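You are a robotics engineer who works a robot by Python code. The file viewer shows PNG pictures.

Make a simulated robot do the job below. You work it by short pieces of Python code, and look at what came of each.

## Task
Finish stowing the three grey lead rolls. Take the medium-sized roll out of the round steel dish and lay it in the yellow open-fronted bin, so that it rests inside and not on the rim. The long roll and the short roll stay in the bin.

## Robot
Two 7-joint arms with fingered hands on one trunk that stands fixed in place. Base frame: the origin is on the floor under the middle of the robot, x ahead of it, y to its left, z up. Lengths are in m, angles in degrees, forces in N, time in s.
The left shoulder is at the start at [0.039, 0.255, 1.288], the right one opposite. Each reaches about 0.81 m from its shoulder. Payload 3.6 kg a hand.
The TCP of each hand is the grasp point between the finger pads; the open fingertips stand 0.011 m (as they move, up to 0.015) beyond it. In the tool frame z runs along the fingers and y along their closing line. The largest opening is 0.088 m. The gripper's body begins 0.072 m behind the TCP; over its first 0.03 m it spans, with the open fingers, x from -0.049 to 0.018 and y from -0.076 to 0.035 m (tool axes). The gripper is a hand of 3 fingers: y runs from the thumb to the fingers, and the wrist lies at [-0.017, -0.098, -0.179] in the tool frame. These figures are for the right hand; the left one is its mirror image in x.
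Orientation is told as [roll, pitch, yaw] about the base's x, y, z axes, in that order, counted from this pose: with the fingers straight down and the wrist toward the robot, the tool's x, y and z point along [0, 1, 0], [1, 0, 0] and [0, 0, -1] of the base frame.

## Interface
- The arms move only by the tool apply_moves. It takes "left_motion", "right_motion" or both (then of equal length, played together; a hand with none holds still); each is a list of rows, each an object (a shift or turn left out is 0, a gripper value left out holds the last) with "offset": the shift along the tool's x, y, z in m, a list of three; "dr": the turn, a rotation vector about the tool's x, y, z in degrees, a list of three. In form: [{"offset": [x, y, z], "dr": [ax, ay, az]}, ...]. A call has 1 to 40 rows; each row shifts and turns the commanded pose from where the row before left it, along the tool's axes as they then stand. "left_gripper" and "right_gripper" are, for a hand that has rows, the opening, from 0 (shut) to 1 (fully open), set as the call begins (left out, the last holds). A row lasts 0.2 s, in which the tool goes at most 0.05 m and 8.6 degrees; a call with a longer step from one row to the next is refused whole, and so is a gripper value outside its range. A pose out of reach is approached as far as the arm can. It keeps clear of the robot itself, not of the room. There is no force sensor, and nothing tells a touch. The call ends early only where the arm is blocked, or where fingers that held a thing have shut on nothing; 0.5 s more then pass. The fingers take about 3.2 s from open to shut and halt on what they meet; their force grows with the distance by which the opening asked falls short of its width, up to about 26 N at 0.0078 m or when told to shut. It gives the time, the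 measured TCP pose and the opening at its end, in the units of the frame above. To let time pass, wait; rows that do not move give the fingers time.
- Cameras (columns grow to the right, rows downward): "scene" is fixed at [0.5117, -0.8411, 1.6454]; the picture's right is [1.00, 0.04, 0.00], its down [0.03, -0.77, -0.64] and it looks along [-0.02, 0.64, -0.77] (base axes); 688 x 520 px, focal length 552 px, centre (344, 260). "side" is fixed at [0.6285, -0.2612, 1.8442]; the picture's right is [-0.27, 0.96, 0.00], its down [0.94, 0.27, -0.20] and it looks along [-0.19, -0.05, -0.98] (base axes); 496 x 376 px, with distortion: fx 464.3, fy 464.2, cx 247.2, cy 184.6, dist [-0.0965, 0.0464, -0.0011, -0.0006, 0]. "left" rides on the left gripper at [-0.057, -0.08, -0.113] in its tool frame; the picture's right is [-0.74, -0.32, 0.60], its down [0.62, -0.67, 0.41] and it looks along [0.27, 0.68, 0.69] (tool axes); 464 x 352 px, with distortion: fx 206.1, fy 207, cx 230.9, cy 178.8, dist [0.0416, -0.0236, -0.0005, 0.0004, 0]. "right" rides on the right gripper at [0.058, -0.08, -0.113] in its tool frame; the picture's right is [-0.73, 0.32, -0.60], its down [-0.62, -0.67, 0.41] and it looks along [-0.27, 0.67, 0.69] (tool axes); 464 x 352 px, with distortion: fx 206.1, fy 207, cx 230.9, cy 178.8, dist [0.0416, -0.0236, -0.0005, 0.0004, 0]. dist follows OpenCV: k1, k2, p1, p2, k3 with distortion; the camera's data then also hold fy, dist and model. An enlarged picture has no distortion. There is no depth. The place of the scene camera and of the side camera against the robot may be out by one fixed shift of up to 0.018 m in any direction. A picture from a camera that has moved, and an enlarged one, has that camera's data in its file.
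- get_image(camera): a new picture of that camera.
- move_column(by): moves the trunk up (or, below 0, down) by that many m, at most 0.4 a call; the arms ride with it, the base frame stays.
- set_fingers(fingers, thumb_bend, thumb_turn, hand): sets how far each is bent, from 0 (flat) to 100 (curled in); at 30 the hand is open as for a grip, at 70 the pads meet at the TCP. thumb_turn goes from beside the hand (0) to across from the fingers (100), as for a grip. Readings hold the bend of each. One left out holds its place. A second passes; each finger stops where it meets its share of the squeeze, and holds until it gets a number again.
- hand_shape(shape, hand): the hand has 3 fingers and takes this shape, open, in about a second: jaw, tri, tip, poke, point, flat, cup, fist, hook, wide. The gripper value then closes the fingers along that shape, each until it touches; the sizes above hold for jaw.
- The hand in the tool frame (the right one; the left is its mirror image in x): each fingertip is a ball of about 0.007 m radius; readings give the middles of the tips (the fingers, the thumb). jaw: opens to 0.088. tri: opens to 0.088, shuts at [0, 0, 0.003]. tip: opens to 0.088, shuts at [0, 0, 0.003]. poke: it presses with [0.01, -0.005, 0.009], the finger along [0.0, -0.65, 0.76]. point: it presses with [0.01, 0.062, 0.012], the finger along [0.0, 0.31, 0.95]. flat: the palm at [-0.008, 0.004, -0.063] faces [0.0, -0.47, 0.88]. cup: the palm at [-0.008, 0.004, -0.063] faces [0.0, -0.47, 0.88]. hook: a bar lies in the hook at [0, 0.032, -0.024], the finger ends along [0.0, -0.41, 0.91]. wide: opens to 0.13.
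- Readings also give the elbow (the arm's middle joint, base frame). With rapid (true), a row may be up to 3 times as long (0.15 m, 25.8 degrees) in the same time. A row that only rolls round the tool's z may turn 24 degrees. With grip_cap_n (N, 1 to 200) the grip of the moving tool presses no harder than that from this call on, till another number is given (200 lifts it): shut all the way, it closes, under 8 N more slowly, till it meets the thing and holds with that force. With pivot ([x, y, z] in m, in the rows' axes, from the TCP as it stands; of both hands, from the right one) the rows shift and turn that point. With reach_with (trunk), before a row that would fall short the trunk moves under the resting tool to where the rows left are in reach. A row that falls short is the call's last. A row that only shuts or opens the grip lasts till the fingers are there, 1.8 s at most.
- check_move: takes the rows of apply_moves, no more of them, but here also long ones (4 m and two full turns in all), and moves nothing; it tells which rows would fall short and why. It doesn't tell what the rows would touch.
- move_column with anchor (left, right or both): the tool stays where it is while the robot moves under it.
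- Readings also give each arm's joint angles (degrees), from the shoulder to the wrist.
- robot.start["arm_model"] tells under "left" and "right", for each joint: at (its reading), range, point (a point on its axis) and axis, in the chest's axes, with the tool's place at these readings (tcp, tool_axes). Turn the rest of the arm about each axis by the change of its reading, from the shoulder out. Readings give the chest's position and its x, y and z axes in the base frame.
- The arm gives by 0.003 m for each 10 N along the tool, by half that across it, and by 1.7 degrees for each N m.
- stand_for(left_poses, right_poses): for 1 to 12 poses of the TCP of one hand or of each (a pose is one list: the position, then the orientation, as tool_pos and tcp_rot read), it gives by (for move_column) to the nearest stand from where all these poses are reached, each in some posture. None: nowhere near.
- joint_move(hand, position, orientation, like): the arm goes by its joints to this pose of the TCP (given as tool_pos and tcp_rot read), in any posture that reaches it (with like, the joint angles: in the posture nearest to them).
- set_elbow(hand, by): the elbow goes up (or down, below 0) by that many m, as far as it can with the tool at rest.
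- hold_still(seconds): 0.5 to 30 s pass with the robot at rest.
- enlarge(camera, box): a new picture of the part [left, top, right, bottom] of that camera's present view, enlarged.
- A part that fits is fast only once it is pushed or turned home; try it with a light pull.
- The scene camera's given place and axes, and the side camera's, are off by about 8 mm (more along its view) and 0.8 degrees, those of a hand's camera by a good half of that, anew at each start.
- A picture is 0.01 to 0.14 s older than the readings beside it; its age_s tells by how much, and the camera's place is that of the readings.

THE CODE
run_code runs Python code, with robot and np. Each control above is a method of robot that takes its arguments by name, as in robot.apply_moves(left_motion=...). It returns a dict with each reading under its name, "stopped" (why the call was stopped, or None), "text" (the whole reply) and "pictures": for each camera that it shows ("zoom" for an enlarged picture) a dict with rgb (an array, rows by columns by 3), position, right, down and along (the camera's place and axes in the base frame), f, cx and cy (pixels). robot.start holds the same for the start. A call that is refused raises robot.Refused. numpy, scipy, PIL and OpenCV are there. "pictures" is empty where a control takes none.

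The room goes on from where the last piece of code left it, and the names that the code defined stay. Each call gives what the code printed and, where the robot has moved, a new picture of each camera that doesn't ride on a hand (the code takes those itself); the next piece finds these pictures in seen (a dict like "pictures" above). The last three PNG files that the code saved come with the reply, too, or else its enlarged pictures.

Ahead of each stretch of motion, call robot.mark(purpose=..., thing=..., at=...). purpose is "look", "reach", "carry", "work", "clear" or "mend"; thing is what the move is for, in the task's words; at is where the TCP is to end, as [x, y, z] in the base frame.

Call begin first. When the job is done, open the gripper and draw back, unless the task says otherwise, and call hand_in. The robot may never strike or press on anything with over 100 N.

Request:
begin()

```text
The code runs in /workdir/runs/start0.
t: 0.0
left_tool_pos: [0.4758, -0.032, 1.1824]
left_tcp_rot: [0.1, 0.1, 0.1]
left_opening: 0.0878
left_shape: jaw
left_bend: [30.0, 30.0, 97.0]
left_fingertips: [[-0.0102, 0.0513, 0.0034], [0.0108, 0.0515, 0.0025], [-0.0005, -0.0509, 0.001]]
left_joint angles: [80.2, 2.6, -62.5, 98.2, 39.5, -112.0, 72.4]
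left_elbow: [0.3459, 0.2443, 1.2294]
right_tool_pos: [0.3239, -0.3993, 1.1536]
right_tcp_rot: [0.1, 0.0, 0.0]
right_opening: 0.0878
right_shape: jaw
right_bend: [30.0, 30.0, 97.0]
right_fingertips: [[0.01, 0.0511, 0.0036], [-0.0112, 0.0512, 0.0025], [0.0004, -0.0509, 0.0001]]
right_joint angles: [13.4, 145.6, -33.3, 142.7, 68.7, -11.1, 66.2]
right_elbow: [0.0183, -0.4441, 1.5347]
trunk travel left (down, up): [-0.43, 0.327]
chest position: [0.0225, -0.0014, 1.2884]
chest axes: [[0.9987, -0.0001, -0.051], [0.0002, 1.0, 0.0011], [0.051, -0.0011, 0.9987]]
at 0 s; pictures: scene, side
```

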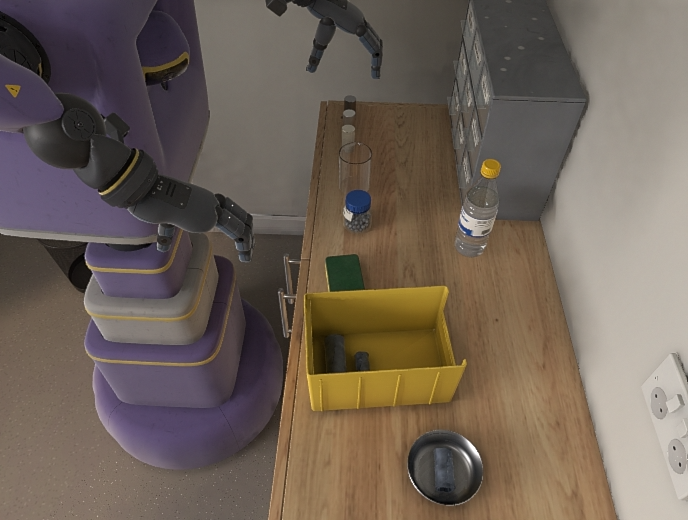

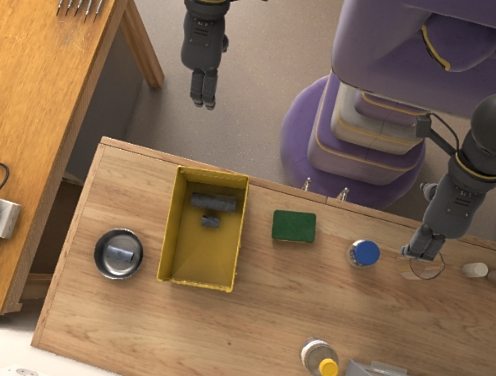

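```python
from PIL import Image
import cv2
print(robot.start.keys())
for k,v in robot.start['pictures'].items():
    print(k,{a:b for a,b in v.items() if a!='rgb'})
print(robot.start['arm_model'])
z1=robot.enlarge(camera='scene',box=[390,420,510,520])
z2=robot.enlarge(camera='side',box=[80,215,165,295])
z3=robot.enlarge(camera='side',box=[140,155,275,305])
for z in (z1,z2,z3):
    print({a:b for a,b in z['pictures']['zoom'].items() if a!='rgb'}, z['pictures']['zoom']['rgb'].shape)
```

```text
dict_keys(['stopped', 'text', 't', 'left_tool_pos', 'left_tcp_rot', 'left_opening', 'left_shape', 'left_bend', 'left_fingertips', 'left_joint angles', 'left_elbow', 'right_tool_pos', 'right_tcp_rot', 'right_opening', 'right_shape', 'right_bend', 'right_fingertips', 'right_joint angles', 'right_elbow', 'trunk travel left (down, up)', 'chest position', 'chest axes', 'pictures', 'arm_model'])
scene {'position': array([ 0.5117, -0.8411,  1.6454]), 'right': array([0.9993, 0.0369, 0.    ]), 'down': array([ 0.0283, -0.7683, -0.6395]), 'along': array([-0.0236,  0.6391, -0.7688]), 'f': 551.8, 'cx': 344.0, 'cy': 260.0, 'age_s': 0.096}
right {'position': array([ 0.2431, -0.3408,  1.2683]), 'right': array([ 0.3196, -0.7354,  0.5977]), 'down': array([-0.6658, -0.6231, -0.4106]), 'along': array([ 0.6743, -0.2666, -0.6887]), 'f': 206.1, 'cx': 230.9, 'cy': 178.8, 'fy': 207.0, 'dist': array([ 0.0416, -0.0236, -0.0005,  0.0004,  0.    ]), 'model': 'radial', 'age_s': 0.029}
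left {'position': array([ 0.3961, -0.0908,  1.2942]), 'right': array([-0.3177, -0.7345, -0.5996]), 'down': array([-0.6668,  0.6227, -0.4095]), 'along': array([ 0.6741,  0.2698, -0.6876]), 'f': 206.1, 'cx': 230.9, 'cy': 178.8, 'fy': 207.0, 'dist': array([ 0.0416, -0.0236, -0.0005,  0.0004,  0.    ]), 'model': 'radial', 'age_s': 0.041}
side {'position': array([ 0.6285, -0.2612,  1.8442]), 'right': array([-0.2732,  0.962 ,  0.    ]), 'down': array([ 0.9431,  0.2678, -0.1972]), 'along': array([-0.1897, -0.0539, -0.9804]), 'f': 464.3, 'cx': 247.2, 'cy': 184.6, 'fy': 464.2, 'dist': array([-0.0965,  0.0464, -0.0011, -0.0006,  0.    ]), 'model': 'radial', 'age_s': 0.035}
{'left': {'at': [80.19, 2.58, -62.52, 98.22, 39.5, -112.02, 72.36], 'range': [[-66.0, 170.0], [-23.0, 147.0], [-147.0, 147.0], [2.0, 144.0], [-164.0, 164.0], [-115.0, 115.0], [-172.0, 172.0]], 'point': [[0.017, 0.188, 0.0005], [0.017, 0.2561, 0.0004], [0.1092, 0.2603, -0.0153], [0.3276, 0.2442, -0.0389], [0.3542, 0.1604, 0.0013], [0.3493, -0.0125, 0.0931], [0.3847, -0.0125, 0.051]], 'axis': [[-0.0001, -1.0, 0.0011], [0.1681, 0.0011, 0.9858], [-0.9848, -0.0448, 0.168], [-0.1287, -0.462, -0.8775], [0.0251, 0.883, -0.4686], [-0.7299, -0.3042, -0.6122], [-0.6427, 0.0003, 0.7661]], 'slides': [False, False, False, False, False, False, False], 'tcp': [0.4564, -0.0293, -0.0805], 'tool_axes': [[-0.0008, 1.0, -0.001], [0.9986, 0.0008, 0.0522], [0.0522, -0.0009, -0.9986]]}, 'right': {'at': [13.44, 145.6, -33.29, 142.72, 68.67, -11.06, 66.2], 'range': [[-66.0, 170.0], [-23.0, 147.0], [-147.0, 147.0], [2.0, 144.0], [-164.0, 164.0], [-115.0, 115.0], [-172.0, 172.0]], 'point': [[0.017, -0.1851, 0.0009], [0.017, -0.2532, 0.001], [-0.0012, -0.3059, 0.0761], [-0.0177, -0.4423, 0.2484], [0.0631, -0.4467, 0.1954], [0.1983, -0.4126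, 0.0579], [0.2336, -0.4127, 0.0158]], 'axis': [[-0.0001, -1.0, 0.0011], [-0.9721, -0.0002, -0.2347], [-0.1937, -0.564, 0.8027], [0.4228, 0.6904, 0.587], [0.6903, 0.1743, -0.7022], [0.7007, -0.403, 0.5888], [0.6429, -0.0012, -0.766]], 'slides': [False, False, False, False, False, False, False], 'tcp': [0.3053, -0.3961, -0.1157], 'tool_axes': [[0.0003, 1.0, -0.0014], [0.9986, -0.0002, 0.0525], [0.0525, -0.0014, -0.9986]]}}
{'position': array([ 0.5117, -0.8411,  1.6454]), 'right': array([0.9993, 0.0369, 0.    ]), 'down': array([ 0.0283, -0.7683, -0.6395]), 'along': array([-0.0236,  0.6391, -0.7688]), 'f': 2869.5, 'cx': -207.2, 'cy': -832.0, 'age_s': 0.096} (520, 688, 3)
{'position': array([ 0.6285, -0.2612,  1.8442]), 'right': array([-0.2732,  0.962 ,  0.    ]), 'down': array([ 0.9431,  0.2678, -0.1972]), 'along': array([-0.1897, -0.0539, -0.9804]), 'f': 2128.3, 'cx': 826.5, 'cy': -140.2, 'age_s': 0.035} (375, 496, 3)
{'position': array([ 0.6285, -0.2612,  1.8442]), 'right': array([-0.2732,  0.962 ,  0.    ]), 'down': array([ 0.9431,  0.2678, -0.1972]), 'along': array([-0.1897, -0.0539, -0.9804]), 'f': 1149.3, 'cx': 347.4, 'cy': 73.4, 'age_s': 0.035} (375, 496, 3)
at 0 s; pictures: 002_zoom.png, 003_zoom.png, 004_zoom.png
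```

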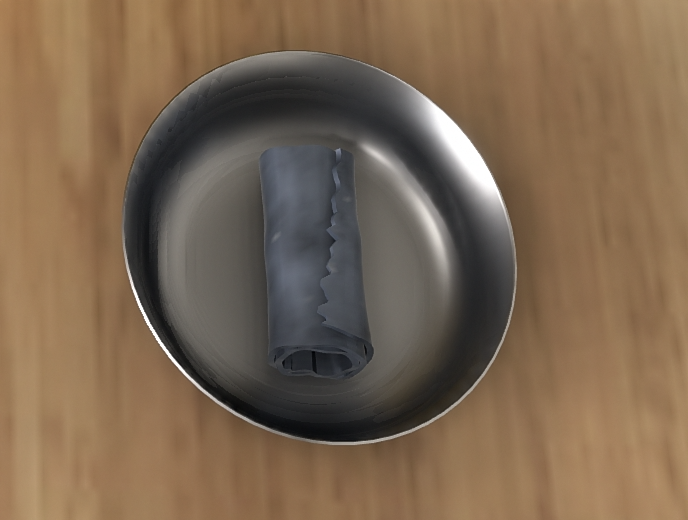

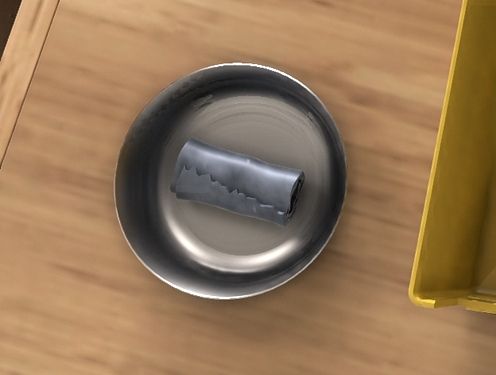

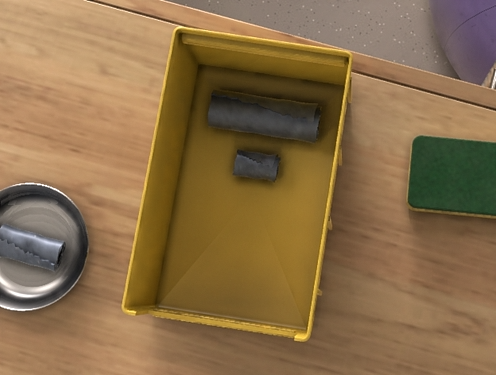

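```python
Z1=z1['pictures']['zoom'];Z2=z2['pictures']['zoom'];Z3=z3['pictures']['zoom']
z4=robot.enlarge(camera='scene',box=[285,270,485,425]);Z4=z4['pictures']['zoom']
def save(p,n,s=1):
    im=Image.fromarray(p['rgb'])
    if s!=1: im=im.resize((im.width*s,im.height*s),Image.LANCZOS)
    im.save(n)
save(Z4,'a.png',2)
save(Z3,'b.png',2)
R0=robot.get_image(camera='right')['pictures']['right']
save(R0,'c.png',2)
```

```text
at 0 s; pictures: a.png, b.png, c.png
```

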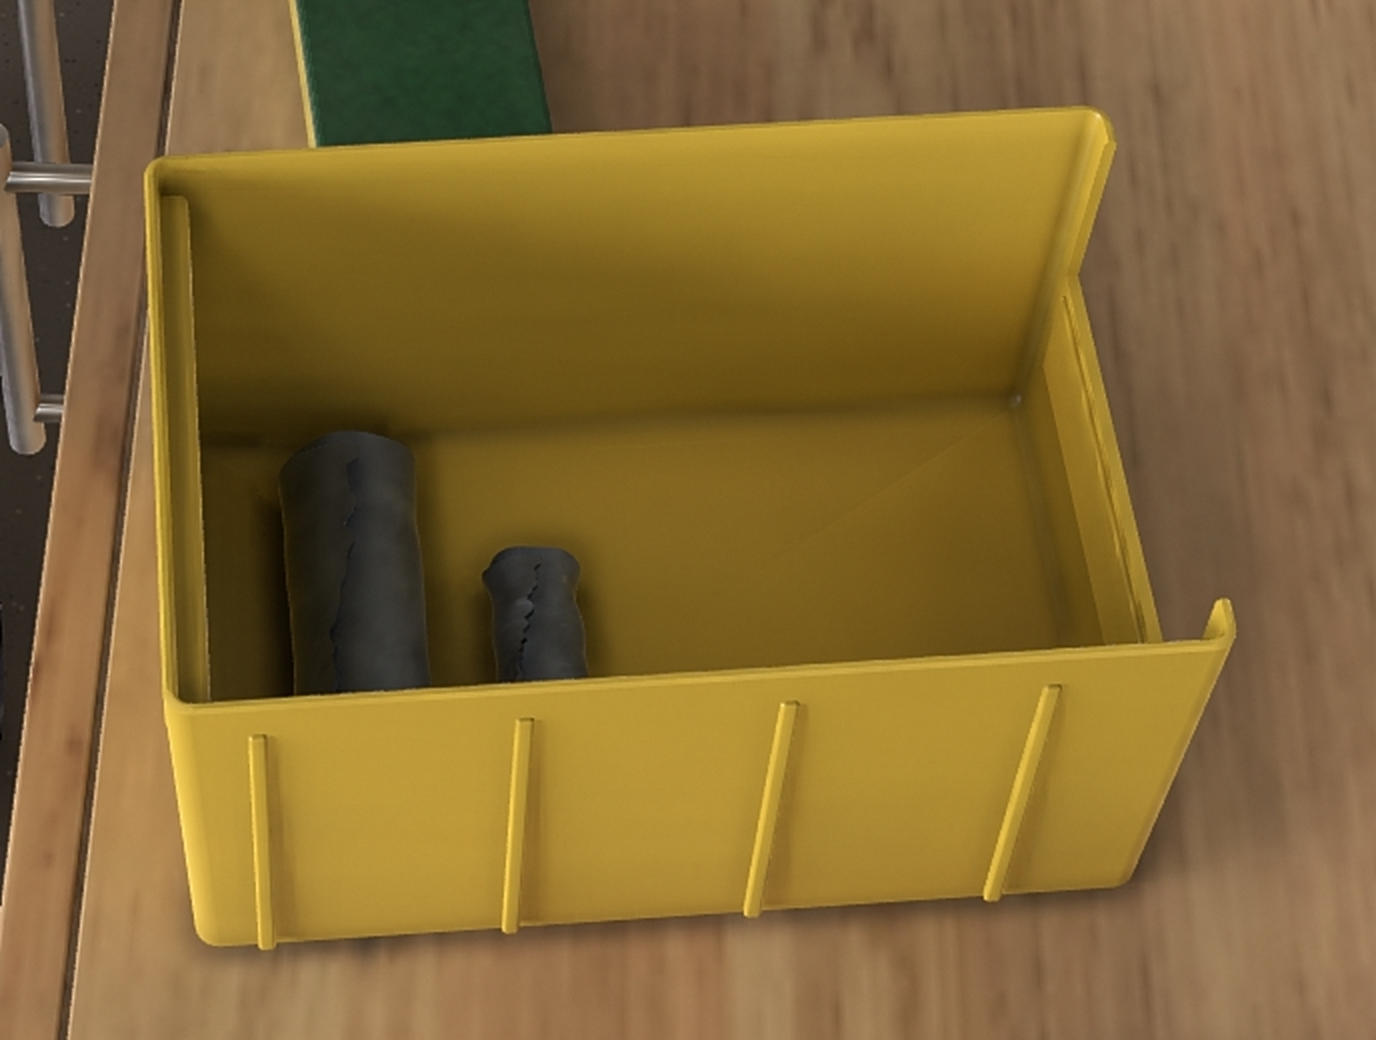

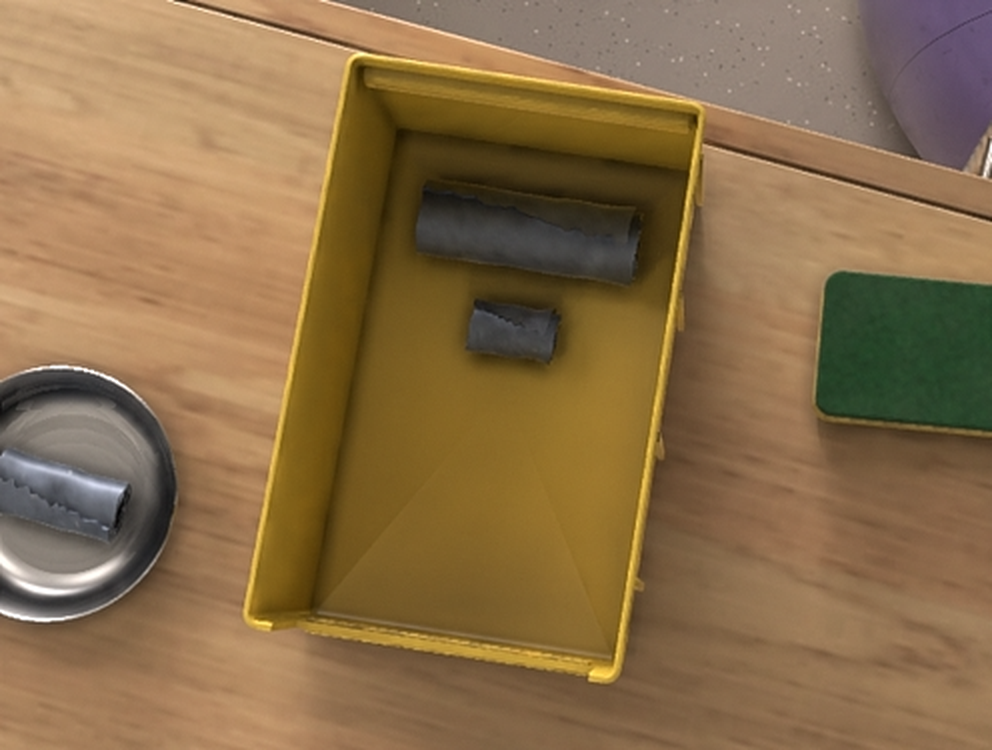

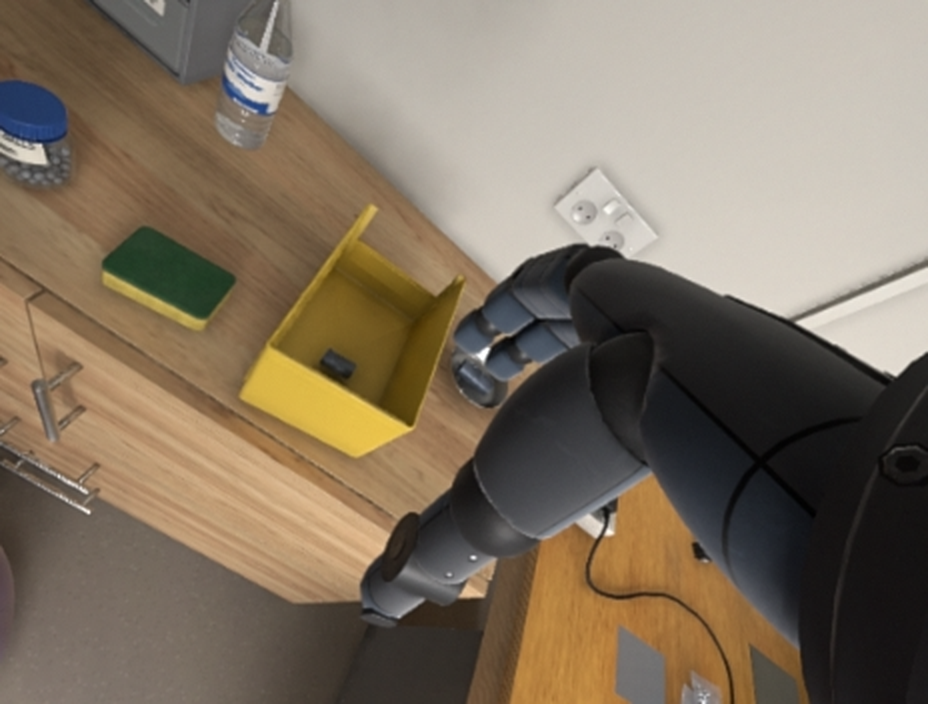

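```python
from scipy.spatial.transform import Rotation as Rot
from scipy.optimize import least_squares
np.set_printoptions(precision=4,suppress=True)
def ray(p,u,v):
    K=np.array([[p['f'],0,p['cx']],[0,p.get('fy',p['f']),p['cy']],[0,0,1.]])
    d=np.array(p.get('dist',np.zeros(5)),float)
    x,y=cv2.undistortPoints(np.array([[[u,v]]],float),K,d)[0,0]
    r=x*p['right']+y*p['down']+p['along']
    return np.array(p['position'],float),r/np.linalg.norm(r)
def proj(p,X):
    X=np.atleast_2d(X)-p['position']
    c=np.stack([X@p['right'],X@p['down'],X@p['along']],1)
    K=np.array([[p['f'],0,p['cx']],[0,p.get('fy',p['f']),p['cy']],[0,0,1.]])
    d=np.array(p.get('dist',np.zeros(5)),float)
    return cv2.projectPoints(c,np.zeros(3),np.zeros(3),K,d)[0][:,0]
def tri(*obs):
    A=np.zeros((3,3));b=np.zeros(3);rs=[ray(*o) for o in obs]
    for o,r in rs:
        M=np.eye(3)-np.outer(r,r);A+=M;b+=M@o
    X=np.linalg.solve(A,b)
    return X,[round(float(np.linalg.norm(np.cross(X-o,r))),4) for o,r in rs]
def onz(p,u,v,z):
    o,r=ray(p,u,v);return o+r*(z-o[2])/r[2]
c={'backL':((Z4,153/2,165/2),(Z3,700/2,104/2),(R0,243/2,396/2)),
'backR':((Z4,172/2,705/2),(Z3,354/2,58/2),(R0,414/2,428/2)),
'frontL':((Z4,1103/2,112/2),(Z3,613/2,678/2),(R0,373/2,207/2)),
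'frontR':((Z4,1230/2,642/2),(Z3,248/2,623/2),(R0,464/2,280/2)),
}
c['backL']=(c['backL'][0],c['backL'][1],(R0,268/2,345/2))
for k,o in c.items(): print(k,tri(*o[:2]),tri(*o), tri(o[0],o[2]),tri(o[1],o[2]))
print('floor FL',tri((Z4,1017/2,400/2),(Z3,607/2,651/2)))
print('roll seam end', tri((Z1,338,152),(Z2,283,212)), tri((Z1,320,318),(Z2,186,167)))
print('short', tri((Z4,540/2,552/2),(Z3,555/2,335/2)))
```

```text
backL (array([ 0.4307, -0.3146,  0.9211]), [0.0014, 0.0014]) (array([ 0.4332, -0.3127,  0.927 ]), [0.0059, 0.0017, 0.0071]) (array([ 0.4334, -0.3111,  0.9253]), [0.0064, 0.0064]) (array([ 0.4343, -0.3107,  0.9346]), [0.0033, 0.0033])
backR (array([ 0.4484, -0.4578,  0.9183]), [0.0034, 0.0034]) (array([ 0.452 , -0.4586,  0.9296]), [0.0072, 0.0034, 0.0049]) (array([ 0.4505, -0.4603,  0.9327]), [0.0057, 0.0057]) (array([ 0.4547, -0.4557,  0.9343]), [0.001, 0.001])
frontL (array([ 0.6622, -0.2848,  0.9146]), [0.0007, 0.0007]) (array([ 0.6627, -0.2866,  0.9293]), [0.0081, 0.002, 0.0071]) (array([ 0.6621, -0.2882,  0.9306]), [0.0075, 0.0075]) (array([ 0.662 , -0.2839,  0.9376]), [0.0005, 0.0005])
frontR (array([ 0.6802, -0.4299,  0.9121]), [0.002, 0.002]) (array([ 0.6807, -0.4297,  0.9274]), [0.009, 0.0021, 0.0076]) (array([ 0.6795, -0.4312,  0.9291]), [0.0082, 0.0082]) (array([ 0.6808, -0.4256,  0.9356]), [0.0006, 0.0006])
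floor FL (array([ 0.6556, -0.2936,  0.7968]), [0.0011, 0.0011])
roll seam end (array([ 0.6624, -0.5199,  0.8147]), [0.0028, 0.0028]) (array([ 0.6537, -0.5697,  0.8199]), [0.004, 0.004])
short (array([ 0.5278, -0.3546,  0.8127]), [0.0015, 0.0015])
at 0 s; pictures: none, as the robot has not moved
```

```python
S=robot.start
R00=np.array([[0,1,0],[1,0,0],[0,0,-1.]]).T
def Rtool(rpy): return Rot.from_euler('xyz',rpy,degrees=True).as_matrix()@R00
def tips(st,h): return np.array(st[h+'_tool_pos'])+np.array(st[h+'_fingertips'])@Rtool(st[h+'_tcp_rot']).T
def zoom(c,b): return robot.enlarge(camera=c,box=b)['pictures']['zoom']
def draw(p,pts,s=1,r=None):
    im=cv2.resize(np.ascontiguousarray(p['rgb']),None,fx=s,fy=s,interpolation=cv2.INTER_CUBIC)
    for X in np.atleast_2d(pts):
        u,v=proj(p,X)[0]
        rr=3 if r is None else int(r*p['f']/((X-p['position'])@p['along'])*s)
        cv2.circle(im,(int(round(u*s)),int(round(v*s))),rr,(255,0,0),1)
    return im
T1=zoom('scene',[145,190,275,290]);T2=zoom('scene',[290,10,400,95])
T3=zoom('side',[165,60,245,120]);T4=zoom('side',[370,170,496,275])
tr=tips(S,'right');tl=tips(S,'left')
Image.fromarray(np.hstack([draw(T1,tr,1,.007),draw(T2,tl,1,.007)])).save('a.png')
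Image.fromarray(draw(T3,tr,2,.007)).save('b.png')
Image.fromarray(draw(T4,tl,2,.007)).save('c.png')
print(proj(T1,tr),proj(T2,tl),proj(T3,tr)*2,proj(T4,tl)*2)
```

```text
[[529.3052 218.1667]
 [515.1688 283.022 ]
 [ 83.9677 226.5221]] [[512.275  305.2246]
 [513.362  258.8038]
 [118.4605 268.5616]] [[ 600.0919  486.2085]
 [ 441.6311  441.3652]
 [ 750.6612 -245.6883]] [[342.1076 563.1415]
 [444.5474 592.0084]
 [490.6971 102.2924]]
at 0 s; pictures: a.png, b.png, c.png
```

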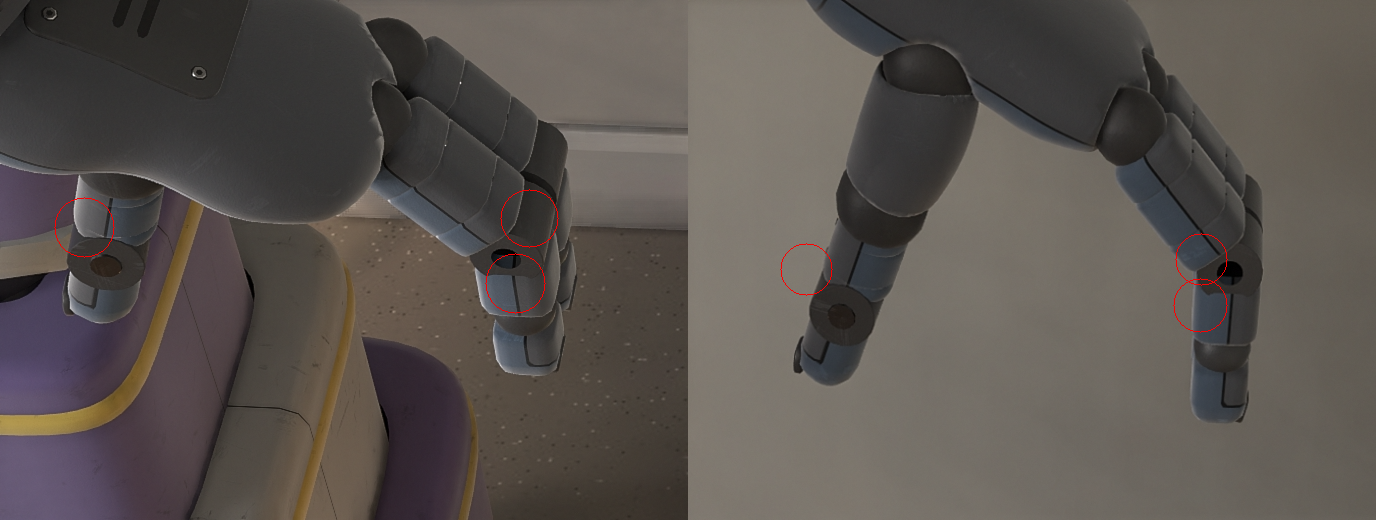

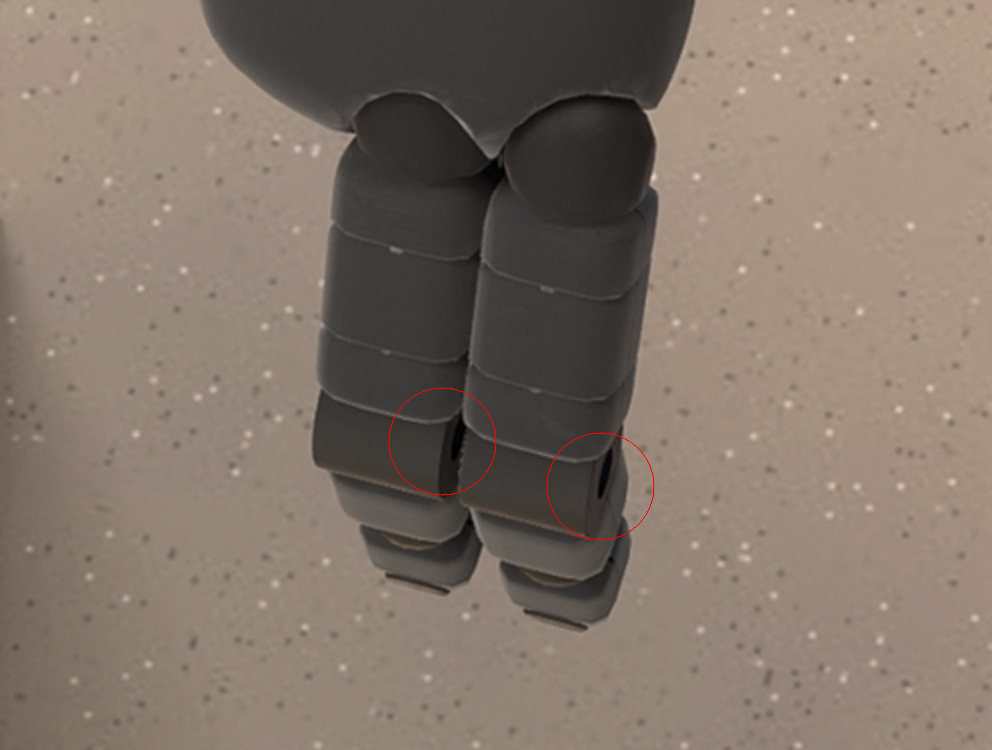

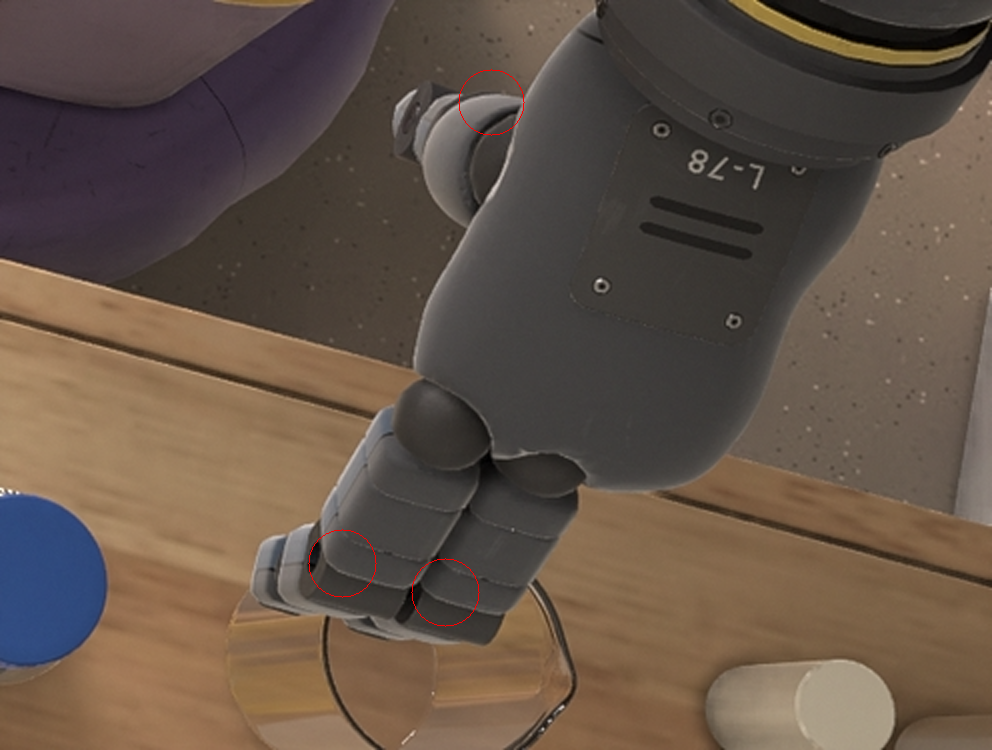

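```python
H1=zoom('right',[105,90,275,240]);H2=zoom('right',[205,160,275,215])
L0=robot.get_image(camera='left')['pictures']['left']
save(H1,'a.png',2);save(H2,'b.png',2);save(L0,'c.png',2)
```

```text
at 0 s; pictures: a.png, b.png, c.png
```

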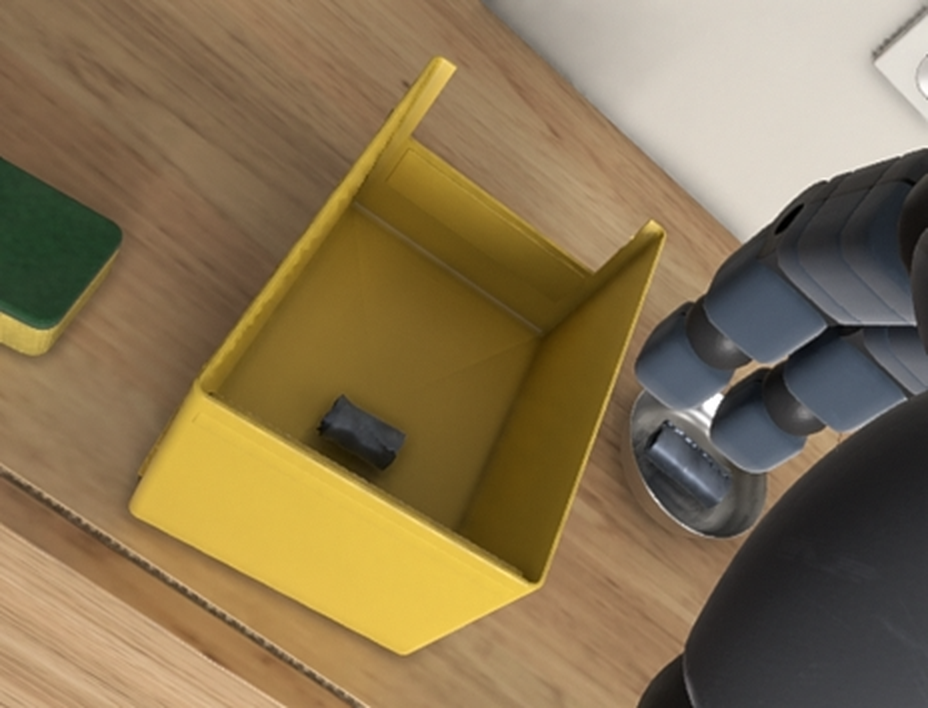

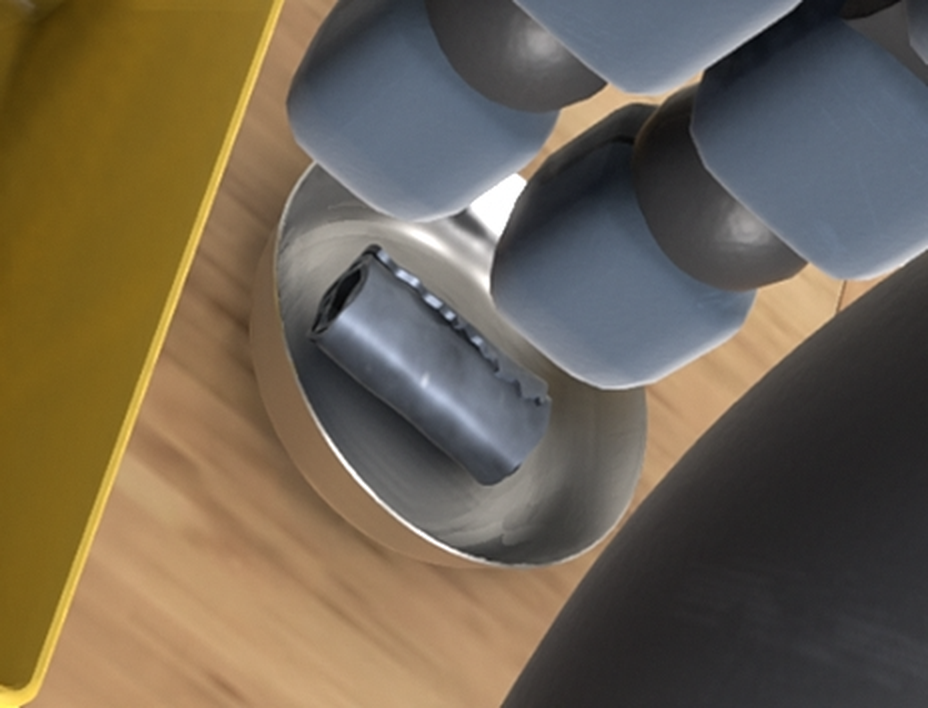

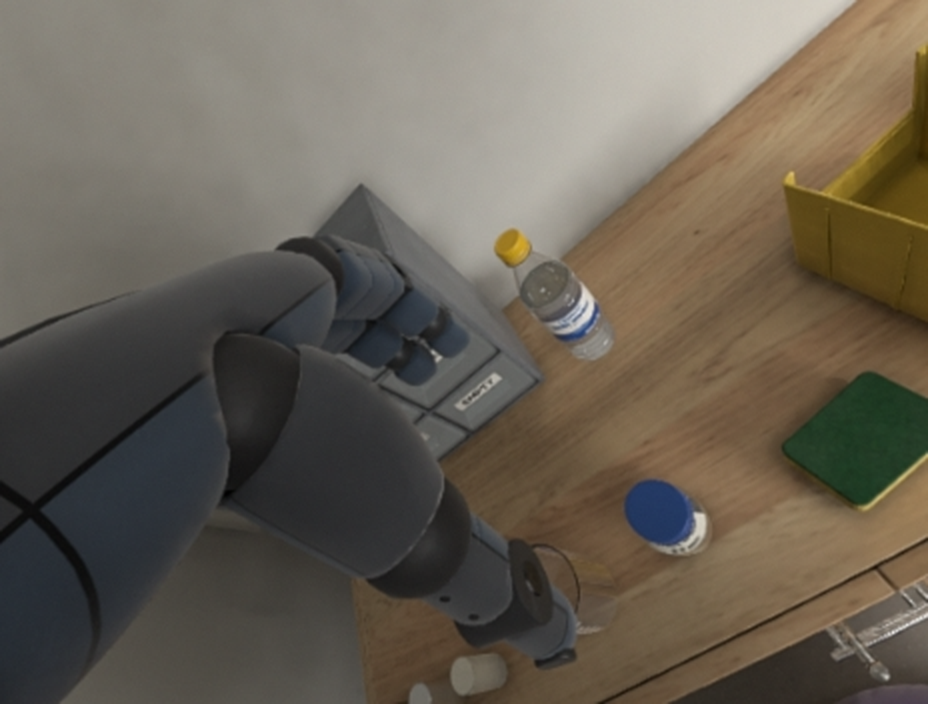

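```python
SC=S['pictures']['scene'];SD=S['pictures']['side']
for p in (Z1,Z4,T1,T2,SC):p['cam']='scene'
for p in (Z2,Z3,T3,T4,SD):p['cam']='side'
for p in (R0,H1,H2):p['cam']='right'
L0['cam']='left'
cams=['scene','side','right','left']
def corr(p,x):
    i=cams.index(p['cam']);t=x[6*i:6*i+3];w=x[6*i+3:6*i+6]
    A=np.stack([p['right'],p['down'],p['along']],1)
    B=A@Rot.from_rotvec(w).as_matrix()
    q=dict(p);q['position']=p['position']+A@t+(x[24:27] if i<2 else 0)
    q['right'],q['down'],q['along']=B.T
    return q
known=[(T1,528,347,tr[1],.0015),(T1,545,283,tr[0],.003),(T1,102,294,tr[2],.0015),(T2,531,396,tl[0],.0015),(T2,141,359,tl[2],.0015),
(T3,562/2,570/2,tr[0],.0015),(T3,418/2,535/2,tr[1],.0015),(T4,287/2,577/2,tl[0],.002),(T4,428/2,122/2,tl[2],.002),
(H1,685/2,362/2,tr[0],.002),(H1,760/2,425/2,tr[1],.002),(R0,388/2,590/2,tr[2],.002),
(L0,445/2,336/2,tl[0],.002),(L0,412/2,363/2,tl[1],.002),(L0,547/2,628/2,tl[2],.003)]
pts={'backL':[(Z4,153/2,165/2),(Z3,700/2,104/2),(H1,198/2,387/2)],
'backR':[(Z4,172/2,705/2),(Z3,354/2,58/2),(H1,538/2,586/2)],
'frontL':[(Z4,1100/2,110/2),(Z3,613/2,678/2),(H1,439/2,59/2),(L0,790/2,175/2)],
'frontR':[(Z4,1230/2,640/2),(Z3,248/2,623/2),(H1,664/2,232/2)],
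'floorFL':[(Z4,1017/2,400/2),(Z3,607/2,651/2),(H1,357/2,204/2)],
'floorFR':[(Z3,316/2,612/2),(H1,541/2,334/2)],
'footBR':[(Z4,203/2,942/2),(H1,403/2,654/2)],
'seamA':[(Z1,338,151),(Z2,286,213),(H2,373/2,249/2)],
'seamB':[(Z1,320,318),(Z2,186,167),(H2,536/2,402/2)],
'spot':[(Z1,275,237),(Z2,249,160),(H2,425/2,381/2)],
'cap':[(SC,491,164),(SD,329,369),(L0,511/2,243/2)],
'lid':[(SC,358,198.5),(SD,366.5,252.5),(L0,656/2,510/2)],
'knot':[(SC,497,320),(L0,697/2,232/2)],
}
def bundle(known,pts):
    names=list(pts)
    X0=np.concatenate([np.zeros(27)]+[tri(*pts[n])[0] for n in names])
    def res(x):
        r=[]
        for i in range(4):
            k=1 if i<2 else .55
            r+=list(x[6*i:6*i+3]/(k*np.array([.005,.005,.008])))+list(x[6*i+3:6*i+6]/(k*np.radians(.55)))
        r+=list(x[24:27]/.008)
        for p,u,v,X,s in known:
            o,d=ray(corr(p,x),u,v);r+=list(np.cross(X-o,d)/s)
        P={n:x[27+3*j:30+3*j] for j,n in enumerate(names)}
        for n in names:
            for p,u,v in pts[n]:
                o,d=ray(corr(p,x),u,v);s=np.hypot(.0008,.7*np.linalg.norm(P[n]-o)/p['f'])
                r+=list(np.cross(P[n]-o,d)/s)
        zs=[P[n][2] for n in('backL','backR','frontL','frontR')]
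        r+=list((zs-np.mean(zs))/.001)
        return np.array(r)
    s=least_squares(res,X0,loss='soft_l1',x_scale=.01)
    cov=np.linalg.inv(s.jac.T@s.jac)
    print('cost',s.cost)
    for i in range(4):print(cams[i],s.x[6*i:6*i+3],np.degrees(s.x[6*i+3:6*i+6]))
    print(s.x[24:27])
    for j,n in enumerate(names):print(n,s.x[27+3*j:30+3*j],np.sqrt(np.diag(cov))[27+3*j:30+3*j],tri(*[(corr(p,s.x),u,v) for p,u,v in pts[n]])[1])
    print([round(float(np.linalg.norm(np.cross(X-ray(corr(p,s.x),u,v)[0],ray(corr(p,s.x),u,v)[1]))),4) for p,u,v,X,_ in known])
    return s.x,{n:s.x[27+3*j:30+3*j] for j,n in enumerate(names)}
cx,P=bundle(known,pts)
rim=[(Z1,[(297,50),(123,230),(340,443),(517,270),(200,79),(445,110),(165,355),(470,390),(250,420)]),
(Z2,[(240,63),(114,180),(222,299),(347,180),(150,98),(320,253)]),
(H2,[(275/2,260/2),(310/2,410/2),(420/2,533/2),(520/2,566/2),(646/2,430/2)])]
def fitrim(rim,cx):
    def res(q):
        return [np.linalg.norm(onz(corr(p,cx),u,v,q[2])[:2]-q[:2])-q[3] for p,l in rim for u,v in l]
    s=least_squares(res,[.65,-.55,.84,.055]);print('rim',s.x,np.std(s.fun));return s.x
RIM=fitrim(rim,cx)
```

```text
cost 17.675998404051917
scene [ 0.0011 -0.0007 -0.0004] [ 0.4012 -0.2024 -0.6307]
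side [ 0.0012 -0.0012 -0.0063] [ 0.3656 -0.0027  0.3523]
right [ 0.0024  0.0013 -0.0022] [-0.0072  0.0313  0.1416]
left [-0.002  -0.0005  0.0125] [ 0.0327 -0.347  -0.0259]
[0.0001 0.0041 0.0136]
backL [ 0.4281 -0.3105  0.9457] [0.0012 0.0012 0.0022] [0.0008, 0.0009, 0.0004]
backR [ 0.4461 -0.4537  0.9456] [0.0013 0.0013 0.0021] [0.0002, 0.0005, 0.0004]
frontL [ 0.6565 -0.2826  0.9453] [0.0018 0.0013 0.0022] [0.0008, 0.0009, 0.0016, 0.0014]
frontR [ 0.6746 -0.4261  0.945 ] [0.0019 0.0014 0.0022] [0.0002, 0.0002, 0.0003]
floorFL [ 0.6504 -0.291   0.8302] [0.0022 0.0016 0.0034] [0.0005, 0.0005, 0.0004]
floorFR [ 0.6683 -0.4205  0.8267] [0.0025 0.0017 0.0038] [0.0004, 0.0004]
footBR [ 0.4477 -0.4506  0.8229] [0.0017 0.0017 0.0033] [0.0003, 0.0003]
seamA [ 0.6576 -0.5134  0.8494] [0.0023 0.0017 0.0032] [0.0006, 0.0005, 0.0007]
seamB [ 0.6486 -0.5637  0.8556] [0.0023 0.0018 0.0031] [0.0006, 0.0007, 0.0001]
spot [ 0.6383 -0.5389  0.8476] [0.0022 0.0018 0.0031] [0.0001, 0.0003, 0.0002]
cap [ 0.7356 -0.0801  1.0331] [0.0022 0.002  0.0044] [0.0026, 0.0017, 0.0025]
lid [ 0.5066 -0.0311  0.896 ] [0.0018 0.0025 0.0044] [0.0009, 0.0016, 0.0009]
knot [ 0.7697 -0.2557  0.8174] [0.0033 0.0026 0.0044] [0.0003, 0.0003]
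[0.0013, 0.0014, 0.0006, 0.0007, 0.0015, 0.0009, 0.0008, 0.0001, 0.0013, 0.0009, 0.0014, 0.003, 0.0017, 0.0011, 0.0021]
rim [ 0.6492 -0.5417  0.8558  0.0547] 0.0003815255454834131
at 0 s; pictures: none, as the robot has not moved
```

```python
z1c,z2c,z3c,z4c,h2c=[corr(p,cx) for p in (Z1,Z2,Z3,Z4,H2)]
print('ends',tri((z1c,321,357),(z2c,180,168)),tri((z2c,296,197),(h2c,342/2,295/2)))
for u,v in [(260,160),(355,155),(265,250),(362,250),(268,355),(374,352)]: print(onz(z1c,u,v,.84))
for u,v in [(189,139),(172,193),(304,172),(286,224),(247,156),(230,213)]: print(onz(z2c,u,v,.84))
print('short',[onz(z3c,u/2,v/2,.84) for u,v in [(475,300),(560,310),(550,364),(467,349)]])
print('long',[onz(z3c,u/2,v/2,.845) for u,v in [(425,180),(642,208),(632,285),(416,250)]])
print('beaker',tri((corr(SC,cx),355.5,153),(corr(T4,cx),447/2,660/2)))
C1=zoom('side',[395,95,496,200]);C2=zoom('scene',[60,90,270,275]);C3=zoom('side',[160,0,260,75])
cl=np.array(S['left_tool_pos'])+Rtool(S['left_tcp_rot'])@[-.057,-.08,-.113]
cr=np.array(S['right_tool_pos'])+Rtool(S['right_tcp_rot'])@[.058,-.08,-.113]
C1['cam']='side';C2['cam']='scene';C3['cam']='side'
Image.fromarray(draw(corr(C1,cx),[cl],2,.02)).save('a.png')
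Image.fromarray(draw(corr(C2,cx),[cr],2,.02)).save('b.png')
C4=zoom('scene',[250,0,390,90]);C4['cam']='scene'
Image.fromarray(draw(corr(C4,cx),[cl],2,.02)).save('c.png')
for pit in (0,10,-10):
    print(pit,robot.stand_for(right_poses=[[.648,-.542,.84,0,pit,0],[.648,-.542,1.0,0,pit,0],[.6,-.37,1.0,0,pit,7],[.6,-.37,.843,0,pit,7]])['text'])
```

```text
ends (array([ 0.6502, -0.5701,  0.8435]), [0.0006, 0.0006]) (array([ 0.6489, -0.5139,  0.8408]), [0.0005, 0.0005])
[ 0.6365 -0.5141  0.84  ]
[ 0.6641 -0.5113  0.84  ]
[ 0.6364 -0.54    0.84  ]
[ 0.6639 -0.5386  0.84  ]
[ 0.6356 -0.569   0.84  ]
[ 0.665  -0.5667  0.84  ]
[ 0.6366 -0.5716  0.84  ]
[ 0.663  -0.5711  0.84  ]
[ 0.6368 -0.5136  0.84  ]
[ 0.6623 -0.5142  0.84  ]
[ 0.6369 -0.5423  0.84  ]
[ 0.6645 -0.5415  0.84  ]
short [array([ 0.5176, -0.3904,  0.84  ]), array([ 0.5118, -0.3523,  0.84  ]), array([ 0.5363, -0.3499,  0.84  ]), array([ 0.5397, -0.3875,  0.84  ])]
long [array([ 0.4719, -0.4271,  0.845 ]), array([ 0.458 , -0.3292,  0.845 ]), array([ 0.4929, -0.324 ,  0.845 ]), array([ 0.5036, -0.4217,  0.845 ])]
beaker (array([0.4976, 0.0909, 0.9121]), [0.0013, 0.0013])
0 by: -0.3
10 by: None
-10 by: -0.3
at 0 s; pictures: scene, side, a.png, b.png, c.png
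```

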